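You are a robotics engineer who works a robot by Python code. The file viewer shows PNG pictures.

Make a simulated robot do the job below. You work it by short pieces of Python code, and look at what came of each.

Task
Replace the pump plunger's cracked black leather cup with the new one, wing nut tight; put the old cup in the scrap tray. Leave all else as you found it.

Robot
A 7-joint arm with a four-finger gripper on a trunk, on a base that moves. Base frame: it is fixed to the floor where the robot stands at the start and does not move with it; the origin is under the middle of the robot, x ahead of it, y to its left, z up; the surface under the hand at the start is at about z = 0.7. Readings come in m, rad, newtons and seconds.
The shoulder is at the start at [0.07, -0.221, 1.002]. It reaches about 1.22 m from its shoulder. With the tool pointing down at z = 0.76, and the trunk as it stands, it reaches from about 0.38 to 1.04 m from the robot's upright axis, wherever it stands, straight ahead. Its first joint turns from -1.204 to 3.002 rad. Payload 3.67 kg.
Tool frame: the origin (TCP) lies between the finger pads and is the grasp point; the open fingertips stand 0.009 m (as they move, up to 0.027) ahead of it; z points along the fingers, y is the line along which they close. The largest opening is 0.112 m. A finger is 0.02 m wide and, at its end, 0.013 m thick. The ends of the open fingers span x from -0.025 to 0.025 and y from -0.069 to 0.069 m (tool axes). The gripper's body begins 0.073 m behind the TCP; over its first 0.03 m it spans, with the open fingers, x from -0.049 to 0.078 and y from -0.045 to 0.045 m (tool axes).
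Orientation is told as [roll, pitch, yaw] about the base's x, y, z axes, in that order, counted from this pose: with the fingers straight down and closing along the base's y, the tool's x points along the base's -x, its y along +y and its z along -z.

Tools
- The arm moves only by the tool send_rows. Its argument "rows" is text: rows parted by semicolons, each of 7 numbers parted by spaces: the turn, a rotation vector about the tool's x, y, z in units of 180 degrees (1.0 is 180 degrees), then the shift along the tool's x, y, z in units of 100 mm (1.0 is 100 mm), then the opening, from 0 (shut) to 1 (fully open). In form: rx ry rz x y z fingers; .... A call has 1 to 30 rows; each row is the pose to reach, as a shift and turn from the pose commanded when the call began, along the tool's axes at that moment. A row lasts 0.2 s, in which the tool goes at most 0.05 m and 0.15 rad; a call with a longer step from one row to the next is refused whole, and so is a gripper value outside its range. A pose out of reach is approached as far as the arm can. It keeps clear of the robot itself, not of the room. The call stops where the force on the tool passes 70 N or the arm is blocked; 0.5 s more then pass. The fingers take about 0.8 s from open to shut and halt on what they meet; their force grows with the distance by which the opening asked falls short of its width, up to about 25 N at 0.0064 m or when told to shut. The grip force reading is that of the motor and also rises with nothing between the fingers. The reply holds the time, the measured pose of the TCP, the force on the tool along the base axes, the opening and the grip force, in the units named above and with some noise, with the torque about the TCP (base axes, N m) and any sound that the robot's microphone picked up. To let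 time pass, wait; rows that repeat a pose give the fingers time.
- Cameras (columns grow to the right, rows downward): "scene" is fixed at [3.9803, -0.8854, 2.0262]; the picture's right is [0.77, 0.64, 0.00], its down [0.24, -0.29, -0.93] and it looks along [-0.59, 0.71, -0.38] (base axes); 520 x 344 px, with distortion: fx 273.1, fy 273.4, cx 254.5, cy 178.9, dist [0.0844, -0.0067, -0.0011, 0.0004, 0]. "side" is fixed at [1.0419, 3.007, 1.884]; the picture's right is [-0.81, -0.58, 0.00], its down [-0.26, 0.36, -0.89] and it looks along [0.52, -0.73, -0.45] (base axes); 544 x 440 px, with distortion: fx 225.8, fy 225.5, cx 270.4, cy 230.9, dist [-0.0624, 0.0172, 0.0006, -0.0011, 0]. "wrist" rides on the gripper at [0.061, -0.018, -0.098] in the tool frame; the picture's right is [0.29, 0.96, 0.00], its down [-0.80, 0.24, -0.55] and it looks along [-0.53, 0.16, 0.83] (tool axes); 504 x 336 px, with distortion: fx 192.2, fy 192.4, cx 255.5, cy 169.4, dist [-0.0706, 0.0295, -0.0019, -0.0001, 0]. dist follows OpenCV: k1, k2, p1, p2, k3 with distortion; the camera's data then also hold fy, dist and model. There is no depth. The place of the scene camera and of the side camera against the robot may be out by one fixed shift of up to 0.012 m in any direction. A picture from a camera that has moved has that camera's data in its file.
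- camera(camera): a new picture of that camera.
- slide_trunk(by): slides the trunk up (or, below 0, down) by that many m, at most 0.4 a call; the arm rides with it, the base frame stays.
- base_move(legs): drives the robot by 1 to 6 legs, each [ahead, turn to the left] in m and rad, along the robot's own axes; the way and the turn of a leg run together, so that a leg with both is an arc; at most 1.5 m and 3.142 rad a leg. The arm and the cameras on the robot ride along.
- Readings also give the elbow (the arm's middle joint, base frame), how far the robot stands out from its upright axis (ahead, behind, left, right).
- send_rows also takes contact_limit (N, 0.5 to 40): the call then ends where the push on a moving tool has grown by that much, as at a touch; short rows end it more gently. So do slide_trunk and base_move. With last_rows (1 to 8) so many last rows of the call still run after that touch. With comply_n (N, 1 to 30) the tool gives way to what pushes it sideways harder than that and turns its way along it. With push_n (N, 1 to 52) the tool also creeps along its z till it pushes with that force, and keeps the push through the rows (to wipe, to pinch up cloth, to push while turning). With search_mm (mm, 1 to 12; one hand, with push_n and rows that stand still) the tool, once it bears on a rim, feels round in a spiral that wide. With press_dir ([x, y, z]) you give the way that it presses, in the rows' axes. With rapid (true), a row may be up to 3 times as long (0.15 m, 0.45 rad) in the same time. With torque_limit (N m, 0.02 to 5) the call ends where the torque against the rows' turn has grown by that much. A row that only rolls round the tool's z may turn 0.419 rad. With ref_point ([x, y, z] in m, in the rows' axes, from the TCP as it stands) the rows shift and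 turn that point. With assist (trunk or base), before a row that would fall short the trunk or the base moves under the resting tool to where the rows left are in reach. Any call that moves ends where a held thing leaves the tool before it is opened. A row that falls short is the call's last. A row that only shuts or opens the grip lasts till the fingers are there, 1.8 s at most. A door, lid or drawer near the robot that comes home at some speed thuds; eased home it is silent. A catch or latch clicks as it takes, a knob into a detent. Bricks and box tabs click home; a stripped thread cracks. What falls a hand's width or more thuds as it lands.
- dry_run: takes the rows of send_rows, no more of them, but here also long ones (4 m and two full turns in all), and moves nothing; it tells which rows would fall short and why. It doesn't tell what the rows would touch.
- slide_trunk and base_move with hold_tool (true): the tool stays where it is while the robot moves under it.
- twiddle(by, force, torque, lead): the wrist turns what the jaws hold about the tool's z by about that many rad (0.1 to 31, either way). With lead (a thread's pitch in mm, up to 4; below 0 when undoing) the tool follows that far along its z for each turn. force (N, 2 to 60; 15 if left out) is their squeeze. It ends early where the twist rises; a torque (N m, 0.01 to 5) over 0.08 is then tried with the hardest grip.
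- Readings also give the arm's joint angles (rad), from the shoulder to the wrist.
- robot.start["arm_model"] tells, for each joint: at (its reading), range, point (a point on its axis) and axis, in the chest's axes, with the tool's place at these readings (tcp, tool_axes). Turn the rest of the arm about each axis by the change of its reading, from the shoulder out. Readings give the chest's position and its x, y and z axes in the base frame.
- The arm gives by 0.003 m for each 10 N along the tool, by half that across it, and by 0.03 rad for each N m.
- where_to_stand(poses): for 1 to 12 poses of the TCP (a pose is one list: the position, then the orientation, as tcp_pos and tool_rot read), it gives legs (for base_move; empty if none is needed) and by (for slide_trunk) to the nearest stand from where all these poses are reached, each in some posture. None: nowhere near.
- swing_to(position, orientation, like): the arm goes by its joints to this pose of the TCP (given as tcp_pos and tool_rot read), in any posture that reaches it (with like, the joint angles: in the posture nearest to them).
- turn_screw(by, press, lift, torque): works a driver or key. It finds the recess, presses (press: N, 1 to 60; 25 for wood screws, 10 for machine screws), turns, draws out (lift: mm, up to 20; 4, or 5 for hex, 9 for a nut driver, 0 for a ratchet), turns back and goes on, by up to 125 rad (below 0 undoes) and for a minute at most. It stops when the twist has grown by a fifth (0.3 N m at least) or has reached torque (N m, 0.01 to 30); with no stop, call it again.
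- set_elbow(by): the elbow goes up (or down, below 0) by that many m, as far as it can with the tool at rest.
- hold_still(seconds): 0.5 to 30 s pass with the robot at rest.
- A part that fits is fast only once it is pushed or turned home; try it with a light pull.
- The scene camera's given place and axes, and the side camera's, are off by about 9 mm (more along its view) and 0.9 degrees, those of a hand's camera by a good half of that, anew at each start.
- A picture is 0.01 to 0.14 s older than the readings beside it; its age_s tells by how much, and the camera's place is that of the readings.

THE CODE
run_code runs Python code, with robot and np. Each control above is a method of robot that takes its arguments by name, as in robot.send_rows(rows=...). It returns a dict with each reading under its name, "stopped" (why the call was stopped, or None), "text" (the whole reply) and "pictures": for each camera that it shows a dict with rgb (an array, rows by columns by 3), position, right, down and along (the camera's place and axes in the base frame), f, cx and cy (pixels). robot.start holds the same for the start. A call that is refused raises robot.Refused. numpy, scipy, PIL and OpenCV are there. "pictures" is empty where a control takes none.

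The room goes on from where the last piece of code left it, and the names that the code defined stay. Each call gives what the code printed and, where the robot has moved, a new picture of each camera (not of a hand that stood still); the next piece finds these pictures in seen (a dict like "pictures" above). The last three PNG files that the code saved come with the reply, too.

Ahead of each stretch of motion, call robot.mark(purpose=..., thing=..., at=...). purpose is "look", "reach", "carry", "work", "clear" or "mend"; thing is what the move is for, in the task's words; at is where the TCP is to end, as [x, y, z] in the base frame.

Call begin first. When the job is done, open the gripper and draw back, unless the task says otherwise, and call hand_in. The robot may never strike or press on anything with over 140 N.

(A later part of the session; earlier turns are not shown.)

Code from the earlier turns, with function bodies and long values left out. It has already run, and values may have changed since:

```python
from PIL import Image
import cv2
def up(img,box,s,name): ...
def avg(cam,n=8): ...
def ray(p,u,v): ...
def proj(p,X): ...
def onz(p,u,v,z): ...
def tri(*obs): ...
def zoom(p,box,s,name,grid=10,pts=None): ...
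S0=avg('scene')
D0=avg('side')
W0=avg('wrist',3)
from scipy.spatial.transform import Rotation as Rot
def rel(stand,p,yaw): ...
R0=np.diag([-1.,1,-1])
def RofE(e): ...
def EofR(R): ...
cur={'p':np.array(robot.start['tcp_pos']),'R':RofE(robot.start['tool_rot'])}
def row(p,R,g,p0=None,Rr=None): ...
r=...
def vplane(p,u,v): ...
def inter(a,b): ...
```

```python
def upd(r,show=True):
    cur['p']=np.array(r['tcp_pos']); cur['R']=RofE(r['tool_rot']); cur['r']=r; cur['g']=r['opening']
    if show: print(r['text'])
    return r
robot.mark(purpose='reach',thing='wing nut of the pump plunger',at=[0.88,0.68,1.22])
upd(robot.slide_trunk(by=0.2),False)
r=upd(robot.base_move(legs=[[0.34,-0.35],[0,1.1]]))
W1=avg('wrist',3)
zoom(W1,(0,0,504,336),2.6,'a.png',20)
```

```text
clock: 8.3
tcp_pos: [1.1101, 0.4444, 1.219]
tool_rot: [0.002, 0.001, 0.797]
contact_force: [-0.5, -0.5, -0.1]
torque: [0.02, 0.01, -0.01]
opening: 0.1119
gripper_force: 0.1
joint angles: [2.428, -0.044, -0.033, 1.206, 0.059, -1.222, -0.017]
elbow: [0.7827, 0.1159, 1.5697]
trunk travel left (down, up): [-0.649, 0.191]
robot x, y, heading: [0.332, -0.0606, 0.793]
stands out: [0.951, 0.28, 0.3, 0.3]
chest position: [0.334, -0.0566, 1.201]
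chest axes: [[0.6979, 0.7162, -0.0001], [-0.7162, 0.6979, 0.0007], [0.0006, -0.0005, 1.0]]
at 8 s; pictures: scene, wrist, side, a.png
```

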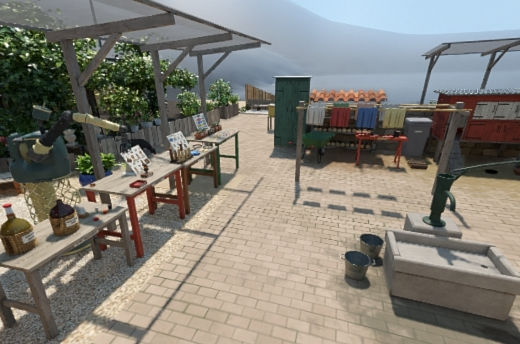

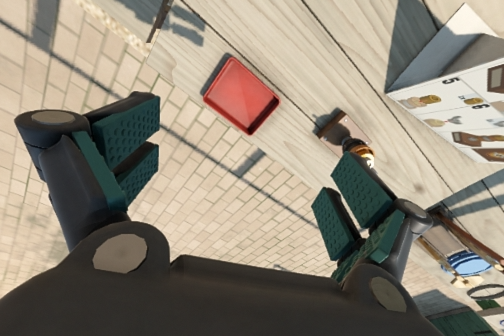

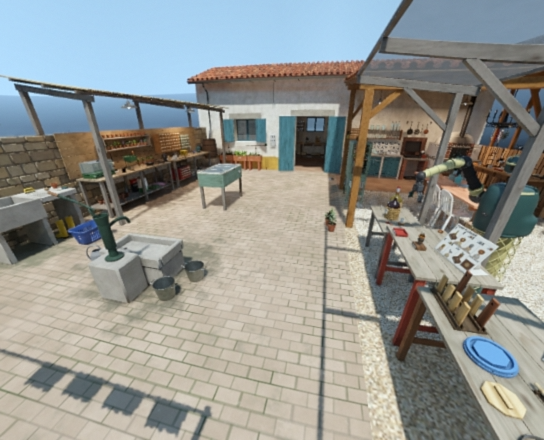

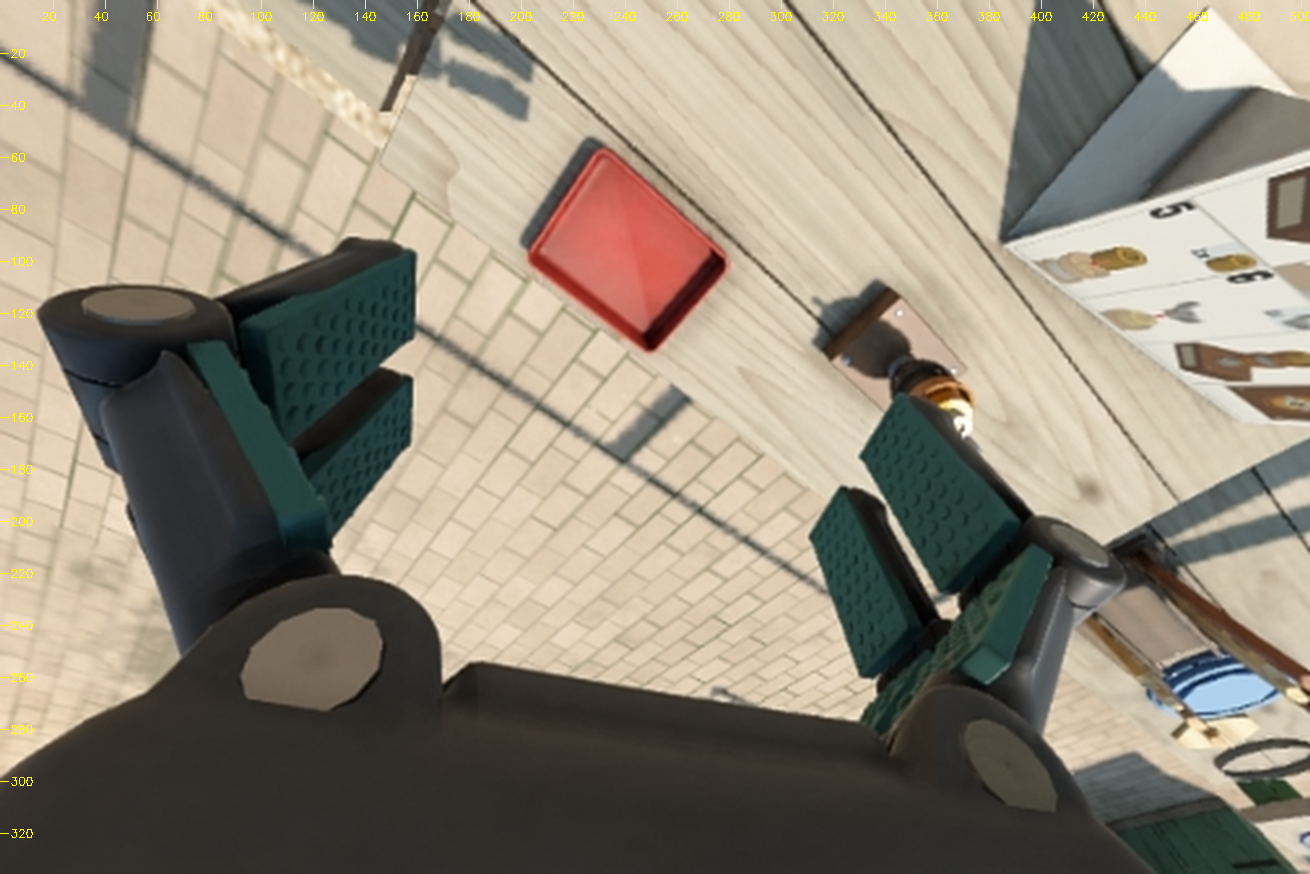

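```python
r=upd(robot.base_move(legs=[[0,0.36]]))
W2=avg('wrist',4)
zoom(W2,(0,0,504,336),2.6,'a.png',20)
```

```text
clock: 10.2
tcp_pos: [0.8855, 0.6857, 1.2186]
tool_rot: [0.0, 0.0, 1.157]
contact_force: [-0.9, 0.1, 0.8]
torque: [0.0, 0.0, 0.01]
opening: 0.1119
gripper_force: 0.0
joint angles: [2.428, -0.044, -0.033, 1.204, 0.059, -1.223, -0.017]
elbow: [0.6931, 0.2648, 1.5698]
trunk travel left (down, up): [-0.649, 0.191]
robot x, y, heading: [0.3343, -0.0564, 1.156]
stands out: [0.951, 0.28, 0.3, 0.3]
chest position: [0.3329, -0.0552, 1.2022]
chest axes: [[0.4034, 0.915, -0.0004], [-0.915, 0.4034, -0.0003], [-0.0001, 0.0005, 1.0]]
at 10 s; pictures: scene, wrist, side, a.png
```

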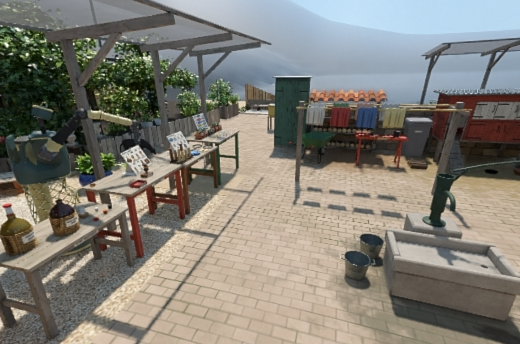

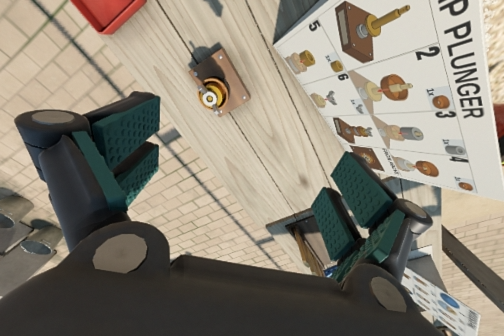

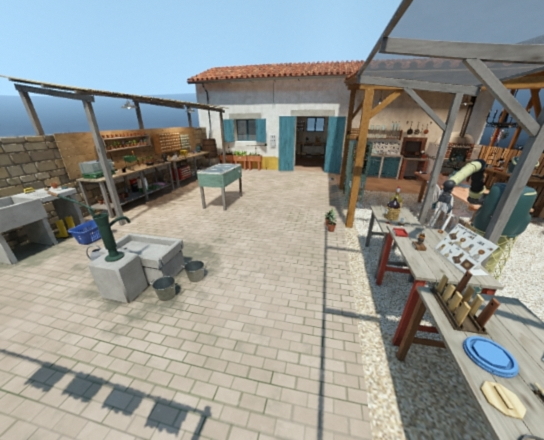

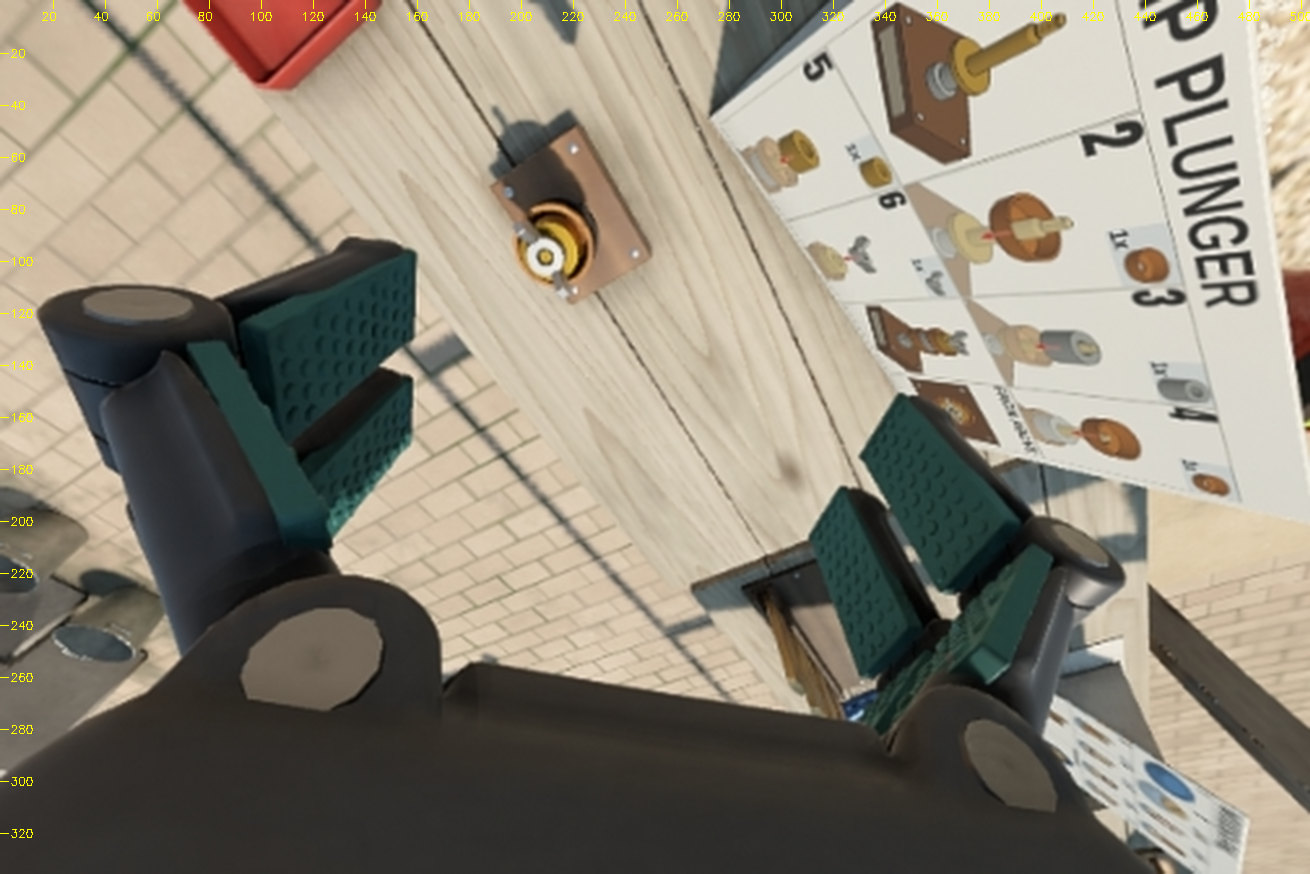

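```python
W2=avg('wrist',10)
img=W2['rgb'][0:205,268:500]
c=cv2.resize(img,None,fx=6,fy=6,interpolation=cv2.INTER_LANCZOS4)
Image.fromarray(np.rot90(c,1)).save('a.png')
zoom(W2,(180,35,260,125),12,'b.png',5)
zoom(W1,(305,100,395,185),12,'c.png',5)
```

```text
at 10 s; pictures: a.png, b.png, c.png
```

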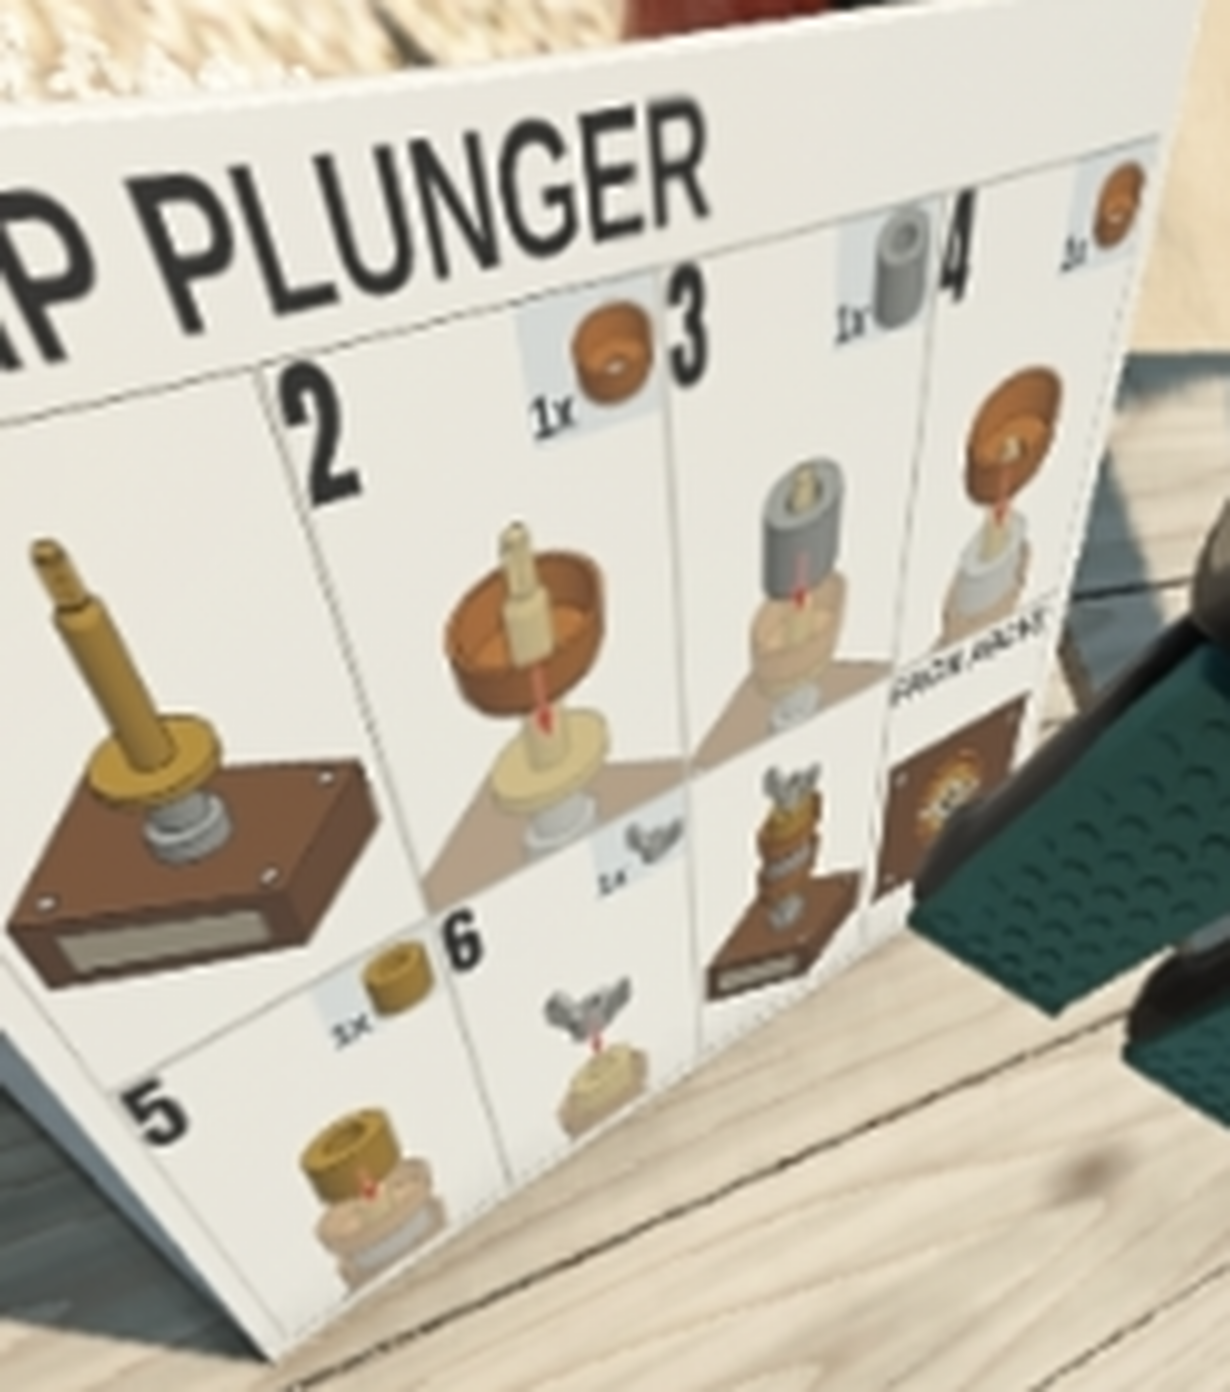

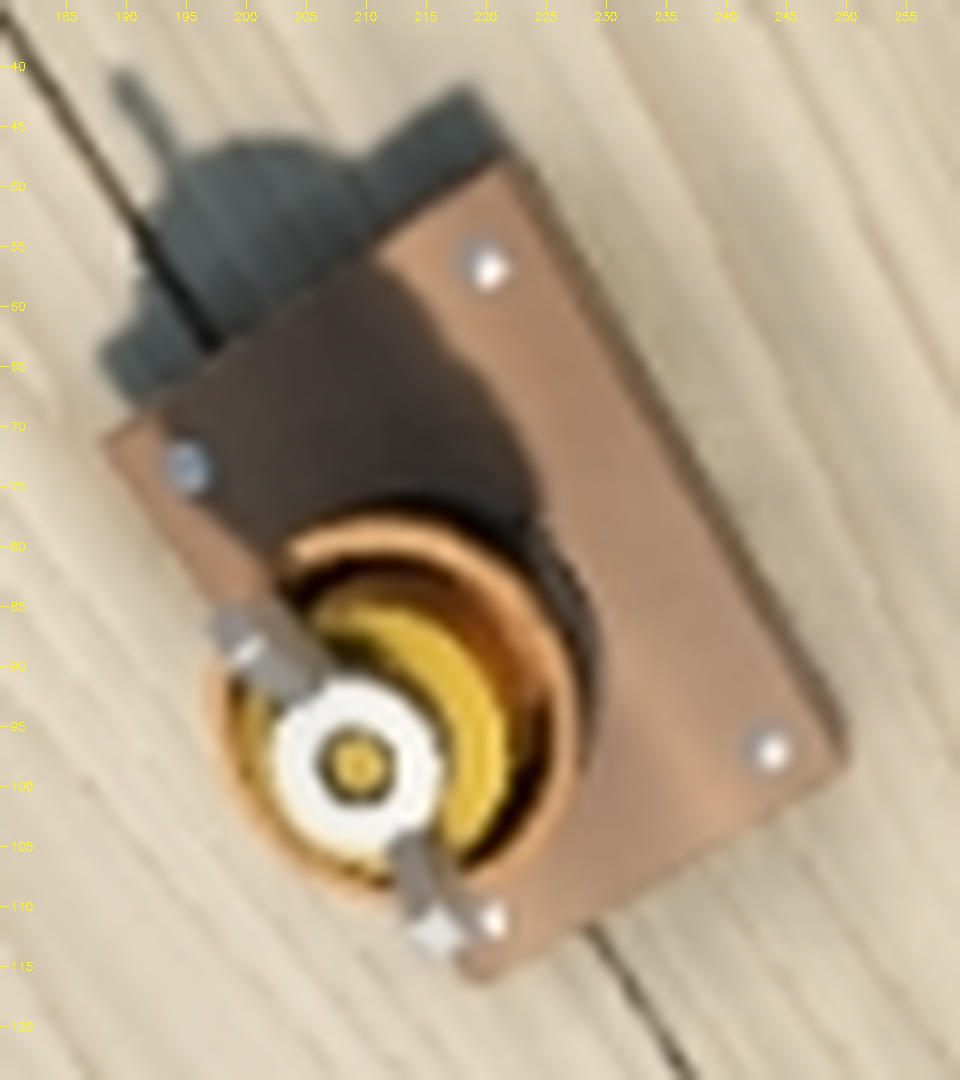

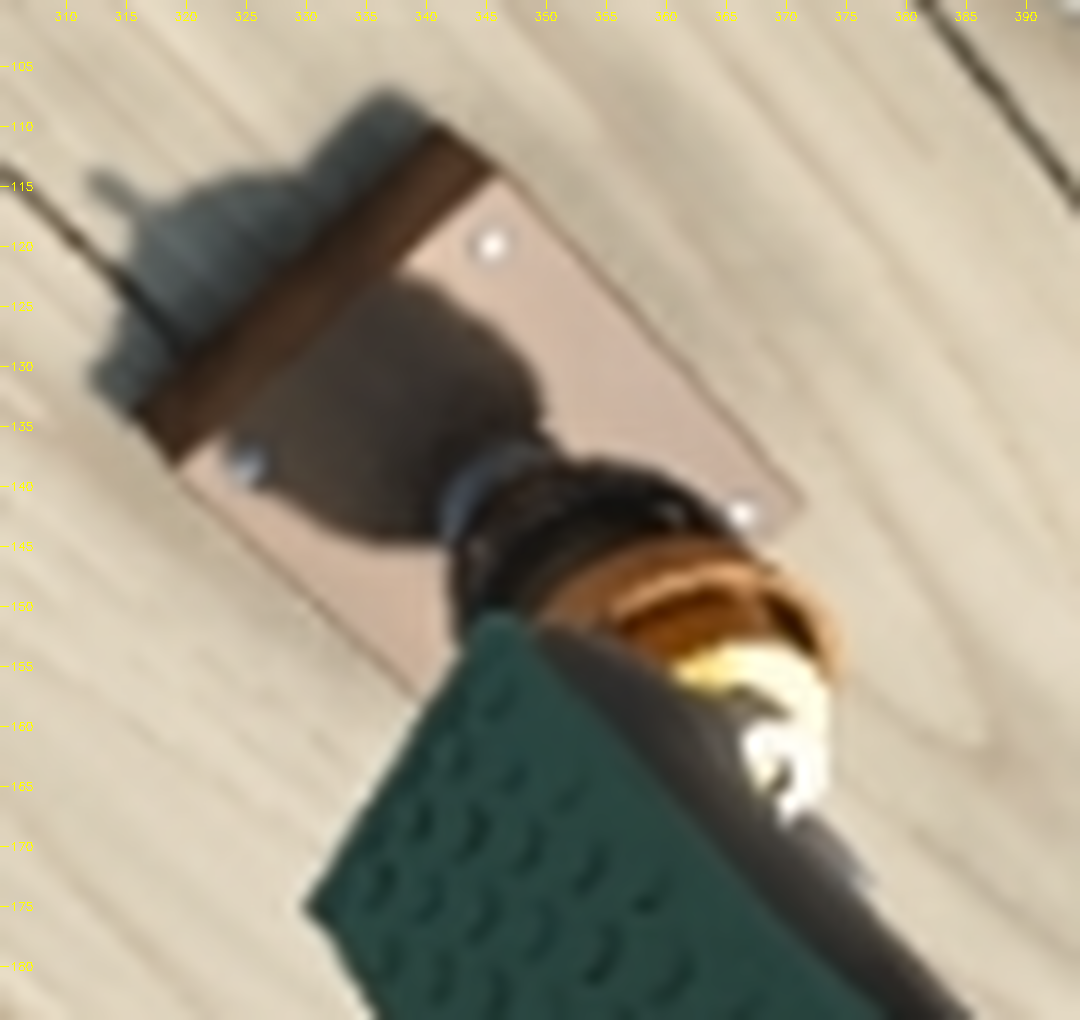

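```python
s1=tri((W1,345.3,119.8),(W2,219.9,56.7));s2=tri((W1,325,138.2),(W2,195.1,73.4));s3=tri((W1,366.2,142.3),(W2,243.7,97))
print(s1,s2,s3)
print('centre',(s2[0]+s3[0])/2)
print('corner',tri((W1,346.2,113.8),(W2,222,48)),tri((W1,319,138.5),(W2,188,71.3)),tri((W1,371.7,141.3),(W2,250.3,98)))
print('stud',tri((W1,368.5,164),(W2,209.3,98.2)))
c=(s2[0]+s3[0])/2
for z in (0.9,0.92,0.94,0.96,0.98): print(z,onz(W2,209.3,98.2,z),onz(W2,212.2,93.5,z))
print('wings',onz(W2,199.5,87.5,0.97),onz(W2,216,112.3,0.97))
print('table',onz(W1,341,109.7,0.79), onz(W1,346.2,113.8,0.82))
print('tray',[onz(W1,u,v,0.815) for u,v in [(232,56),(202,97),(249,135),(280,101)]])
print('card corner',tri((W1,385,93),(W2,273,44)))
```

```text
(array([0.9551, 0.6367, 0.8512]), [0.0, 0.0]) (array([1.0163, 0.6613, 0.8529]), [0.0001, 0.0001]) (array([0.9177, 0.726 , 0.851 ]), [0.0002, 0.0002])
centre [0.967  0.6937 0.8519]
corner (array([0.9483, 0.6222, 0.8501]), [0.0011, 0.0011]) (array([1.0308, 0.6551, 0.8525]), [0.0001, 0.0001]) (array([0.9029, 0.7306, 0.8499]), [0.0004, 0.0004])
stud (array([0.9661, 0.6925, 0.9744]), [0.0005, 0.0005])
0.9 [0.9858 0.7082 0.9   ] [0.9775 0.6996 0.9   ]
0.92 [0.9806 0.704  0.92  ] [0.9726 0.6959 0.92  ]
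0.94 [0.9754 0.6999 0.94  ] [0.9678 0.6922 0.94  ]
0.96 [0.9702 0.6958 0.96  ] [0.963  0.6885 0.96  ]
0.98 [0.965  0.6917 0.98  ] [0.9582 0.6848 0.98  ]
wings [0.98   0.6741 0.97  ] [0.9616 0.7198 0.97  ]
table [0.9424 0.635  0.79  ] [0.9405 0.6381 0.82  ]
tray [array([1.1404, 0.386 , 0.815 ]), array([1.2548, 0.4287, 0.815 ]), array([1.1989, 0.5752, 0.815 ]), array([1.0841, 0.5295, 0.815 ])]
card corner (array([0.8396, 0.6281, 0.8228]), [0.0007, 0.0007])
at 10 s; pictures: none, as the robot has not moved
```

```python
from scipy.spatial.transform import Slerp
from scipy.interpolate import PchipInterpolator
def Ryaw(y): return RofE([0,0,y])
def yaw_now():
    y=EofR(cur['R'])[2]
    ref=cur.get('yaw',y)
    return y+2*np.pi*np.round((ref-y)/(2*np.pi))
cur['yaw']=1.157
def plan(wps,g=None,v=0.035,w=0.13,ease=True,hold=0,g0=None):
    """wps: list of (x,y,z,yaw[,g]); smooth path through them, tool upright"""
    g0=np.clip(cur.get('gc',1.0) if g0 is None else g0,0,1)
    K=[list(cur['p'])+[yaw_now(),g0]]
    for q in wps:
        q=list(q)
        if len(q)==4: q.append(K[-1][4] if g is None else g)
        K.append(q)
    K=np.array(K,float)
    d=np.maximum(np.maximum(np.linalg.norm(np.diff(K[:,:3],axis=0),axis=1)/v,np.abs(np.diff(K[:,3]))/w),1e-3)
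    s=np.r_[0,np.cumsum(d)]
    f=PchipInterpolator(s,K) if len(K)>2 else (lambda t: K[0]+np.outer(np.atleast_1d(t)/s[-1],K[1]-K[0]))
    n=max(1,int(np.ceil(s[-1]))+(1 if ease and s[-1]>2 else 0))
    while True:
        wt=np.ones(n)
        if ease and n>2: wt[0]=wt[-1]=0.5
        t=np.cumsum(wt)/wt.sum()*s[-1]
        Q=np.vstack([K[:1],f(t)])
        if np.linalg.norm(np.diff(Q[:,:3],axis=0),axis=1).max()<0.048 and np.abs(np.diff(Q[:,3])).max()<0.143: break
        n+=1
    Q=list(Q[1:])+[Q[-1]]*hold
    return Q
def send(Q,show=False,**kw):
    r=None
    for i in range(0,len(Q),30):
        part=Q[i:i+30]
        rows=';'.join(row(q[:3],Ryaw(q[3]),float(np.clip(q[4],0,1))) for q in part)
        r=robot.send_rows(rows=rows,**kw); cur['yaw']=part[-1][3] if not r['stopped'] else cur['yaw']; cur['gc']=part[-1][4]; upd(r,False)
        if r['stopped']: break
    if show: print(r['text'])
    else: brief(r)
    return r
def brief(r):
    print('t',r['clock'],'p',r['tcp_pos'],'rot',r['tool_rot'],'F',r['contact_force'],'T',r['torque'],'op',r['opening'],'gf',r['gripper_force'],'q7',r['joint angles'][6],'stop',r['stopped'], [l for l in r['text'].split('\n') if 'sound' in l.lower() or 'heard' in l.lower() or 'short' in l.lower() or 'mean' in l.lower()])
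def go(wps,g=None,v=0.035,w=0.13,hold=0,show=False,**kw): return send(plan(wps,g,v,w,hold=hold),show,**kw)
def snap(n=4):
    ims=[];ps=[];
    for i in range(n):
        r=robot.camera(camera='wrist'); ps.append(r['pictures']['wrist']); ims.append(ps[-1]['rgb'].astype(float))
    p=dict(ps[-1]); p['rgb']=np.clip(np.mean(ims,0),0,255).astype(np.uint8)
    for k in ('position','right','down','along'): p[k]=np.mean([q[k] for q in ps],0)
    p['keys']=list(r.keys())
    return p
cur['gc']=1.0
robot.mark(purpose='reach',thing='wing nut',at=[0.9665,0.693,0.975])
go([(0.935,0.675,1.13,0.45)]); W3=snap(); print(W3['keys'])
go([(0.958,0.686,1.075,-0.35)]); W4=snap()
zoom(W3,(0,0,504,336),2.6,'a.png',20)
zoom(W4,(0,0,504,336),2.6,'b.png',20)
```

```text
t 12.5 p [0.9338, 0.674, 1.1326] rot [0.005, 0.001, 0.452] F [0.0, -0.5, 0.2] T [0.0, -0.03, 0.01] op 0.1119 gf 0.1 q7 0.524 stop None []
['stopped', 'text', 'taken', 'pictures']
t 14.6 p [0.9581, 0.6865, 1.0744] rot [0.002, -0.001, -0.354] F [0.7, -0.5, 0.4] T [0.0, 0.01, -0.03] op 0.1119 gf 0.1 q7 1.206 stop None []
at 15 s; pictures: scene, wrist, side, a.png, b.png
```

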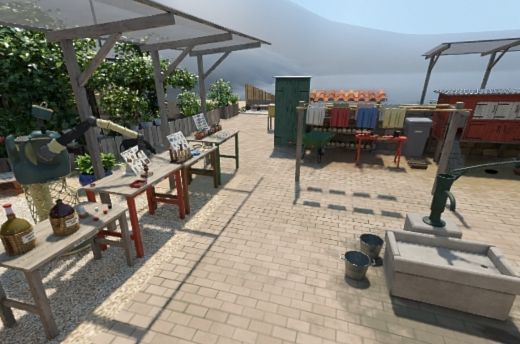

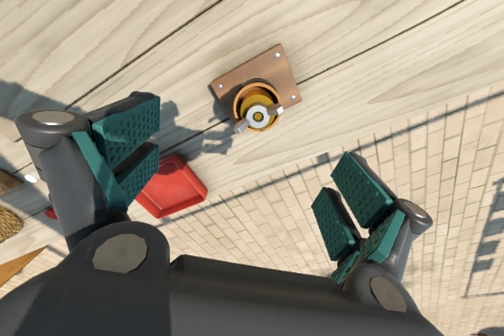

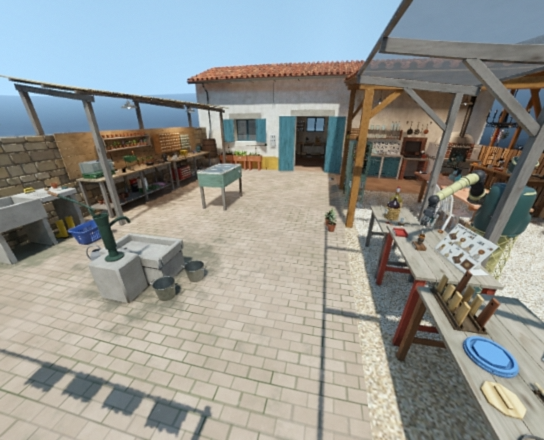

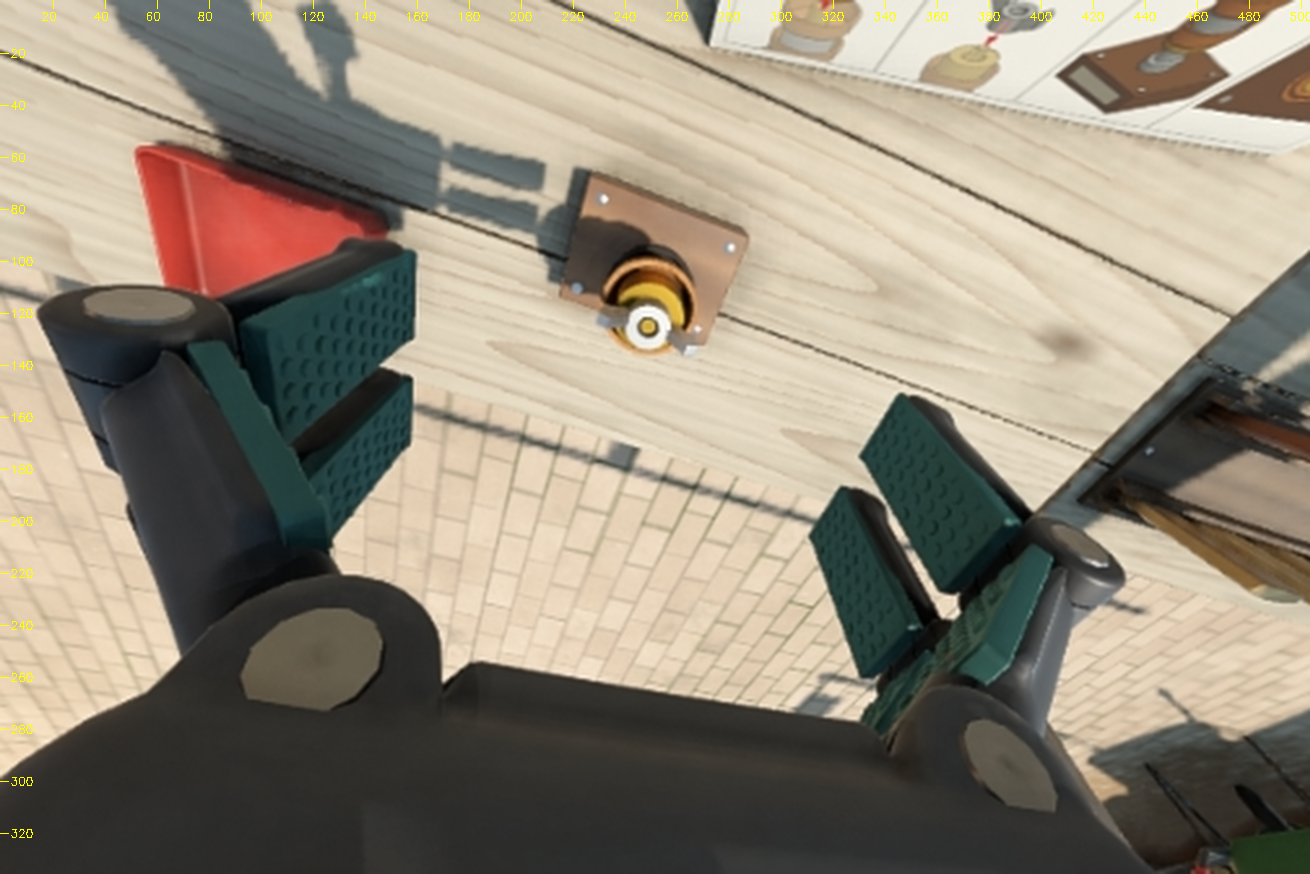

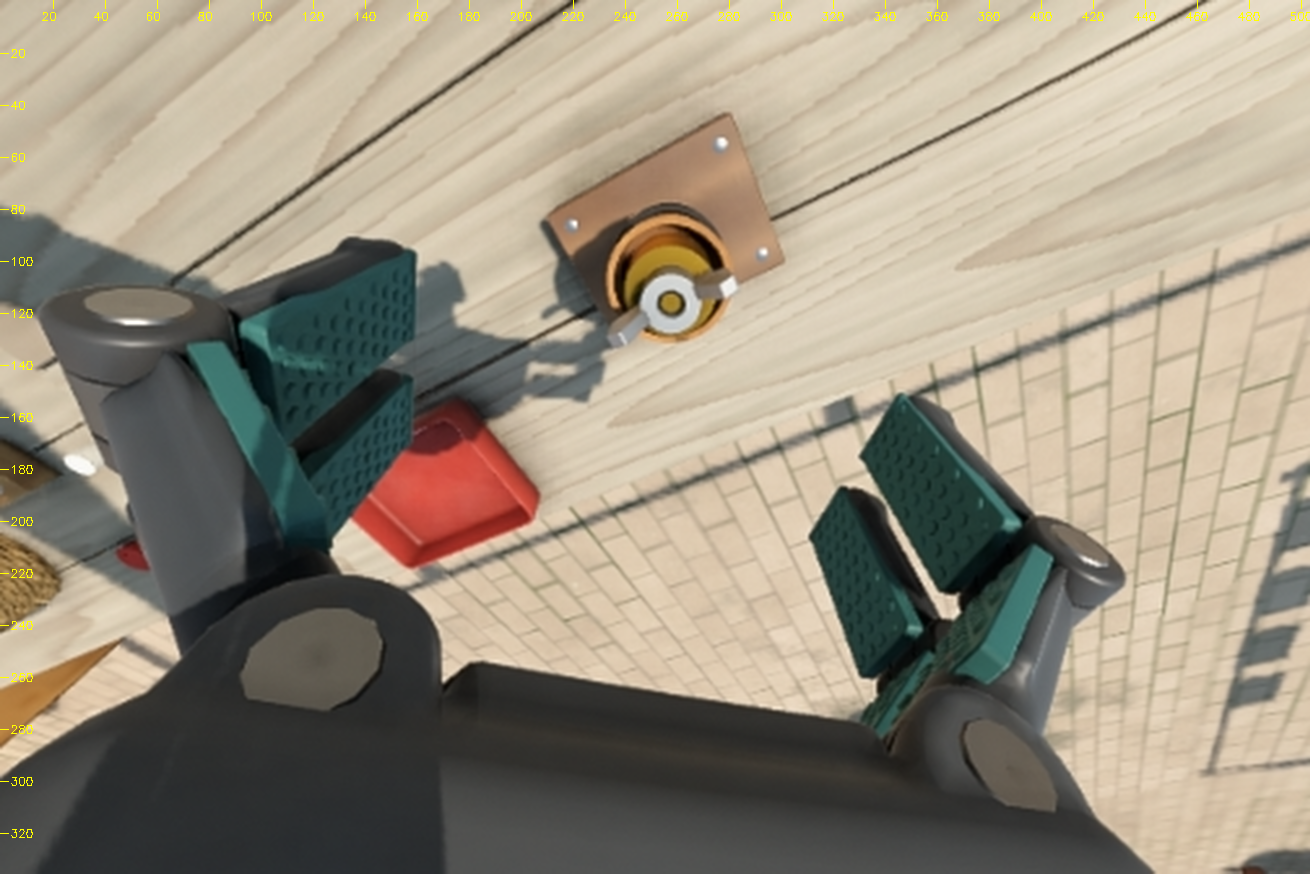

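```python
go([(0.9665,0.693,1.035,-1.187)]); W5=snap(6)
zoom(W5,(195,40,315,170),9,'a.png',5)
zoom(W4,(200,35,310,145),10,'b.png',5)
zoom(W3,(205,55,300,145),11,'c.png',5)
```

```text
t 16.6 p [0.9652, 0.6929, 1.0334] rot [-0.005, -0.002, -1.184] F [0.5, 0.7, 0.4] T [-0.03, -0.01, 0.02] op 0.1119 gf 0.0 q7 1.93 stop None []
at 17 s; pictures: scene, wrist, side, a.png, b.png, c.png
```

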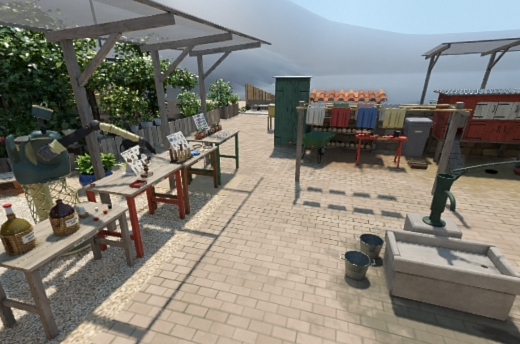

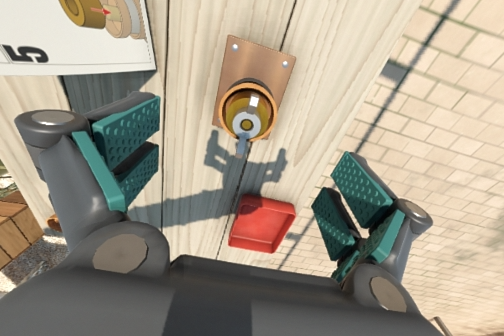

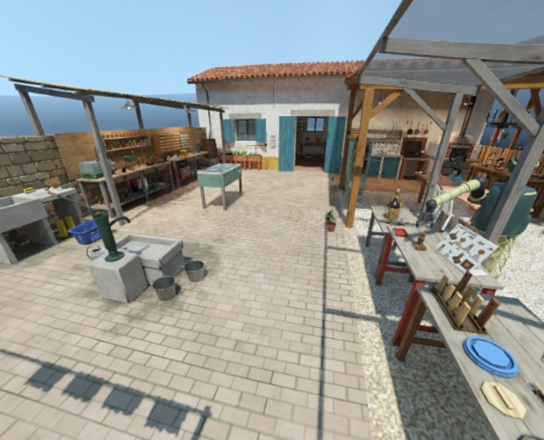

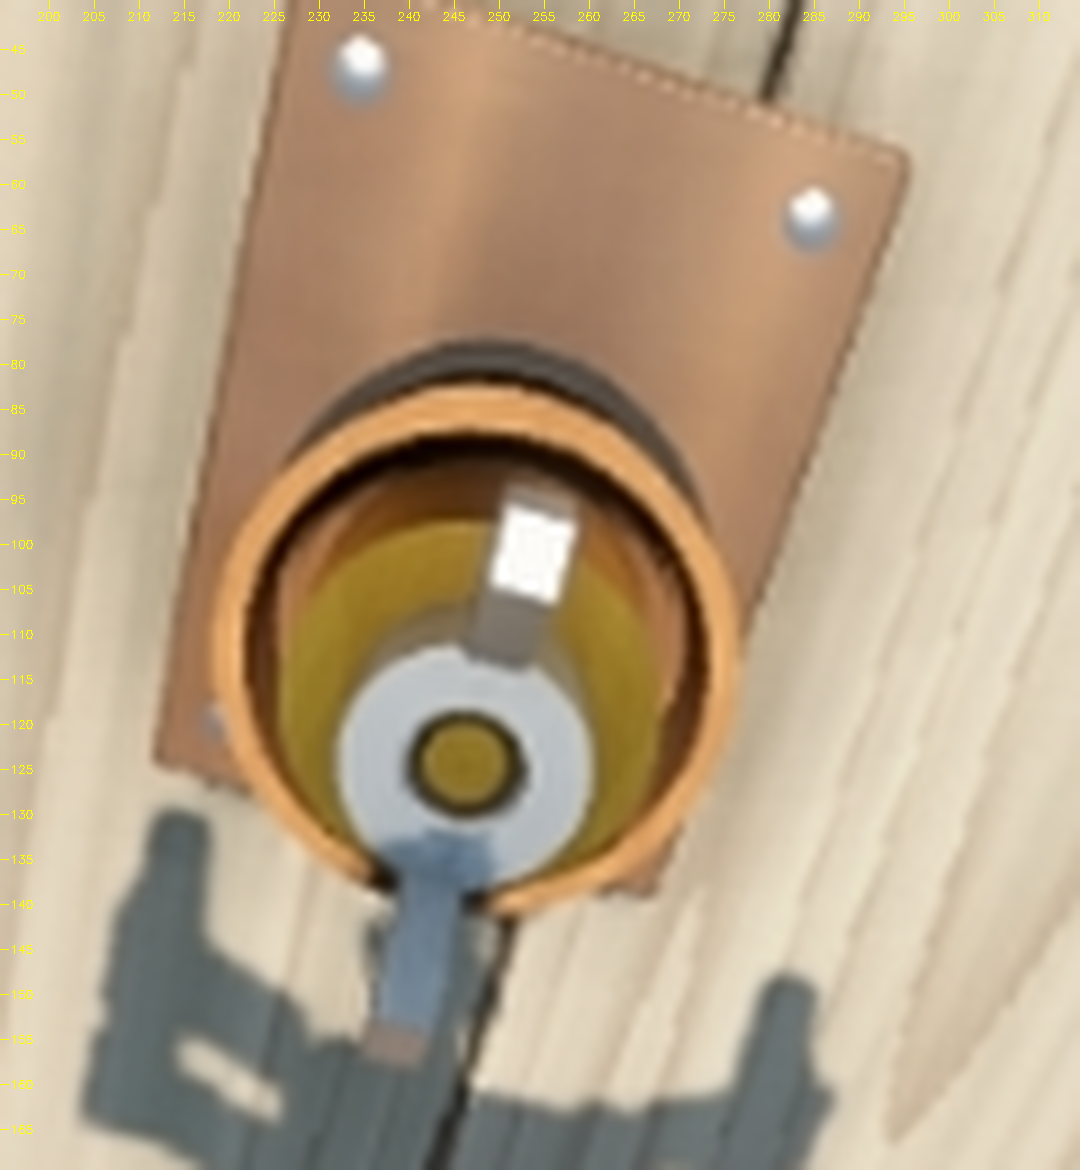

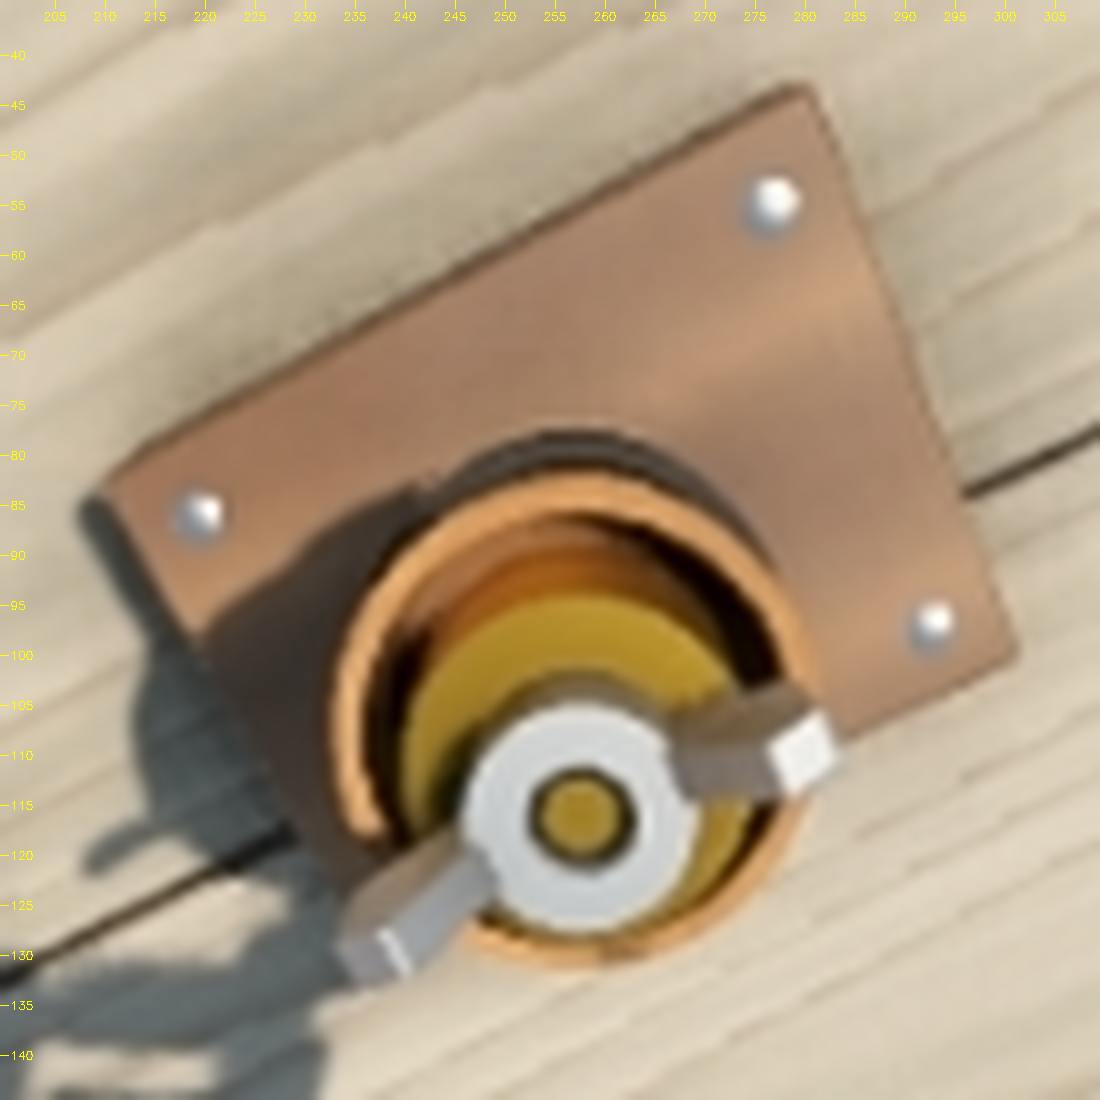

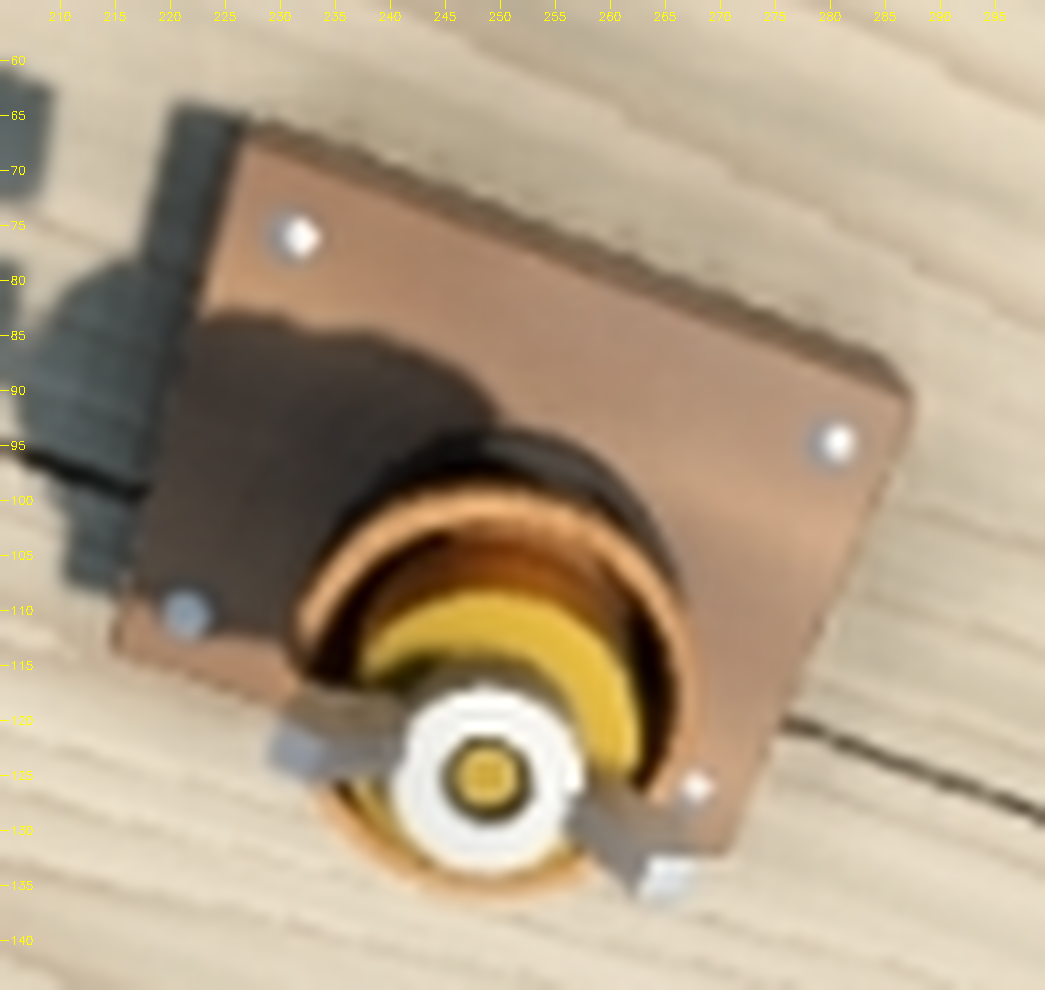

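```python
zoom(W3,(85,85,175,215),8,'a.png',5)
zoom(W3,(300,140,405,270),8,'b.png',5)
st=robot.start; Rt=RofE(st['tool_rot']); pw=st['pictures']['wrist']
def camR(p): return np.array([p['right'],p['down'],p['along']]).T
M_R=Rt.T@camR(pw); M_t=Rt.T@(pw['position']-np.array(st['tcp_pos'])); print(M_R,M_t)
print(cur['R'].T@camR(W5), cur['R'].T@(W5['position']-cur['p']))
print(cur['R'].T@camR(seen['wrist']), cur['R'].T@(seen['wrist']['position']-cur['p']))
for i in range(4):
    print(robot.camera(camera='wrist')['pictures']['wrist']['position'])
```

```text
[[ 0.288  -0.7969 -0.531 ]
 [ 0.9576  0.2399  0.1596]
 [ 0.0003 -0.5545  0.8322]] [ 0.0592 -0.0169 -0.0962]
[[ 0.2876 -0.7972 -0.5309]
 [ 0.9577  0.2397  0.1589]
 [ 0.0005 -0.5541  0.8324]] [ 0.0595 -0.0168 -0.0984]
[[ 0.2876 -0.7972 -0.5309]
 [ 0.9577  0.2397  0.1589]
 [ 0.0005 -0.5541  0.8324]] [ 0.0595 -0.0168 -0.0984]
[0.9276 0.742  1.1318]
[0.9276 0.742  1.1318]
[0.9276 0.742  1.1318]
[0.9276 0.742  1.1318]
at 17 s; pictures: a.png, b.png
```

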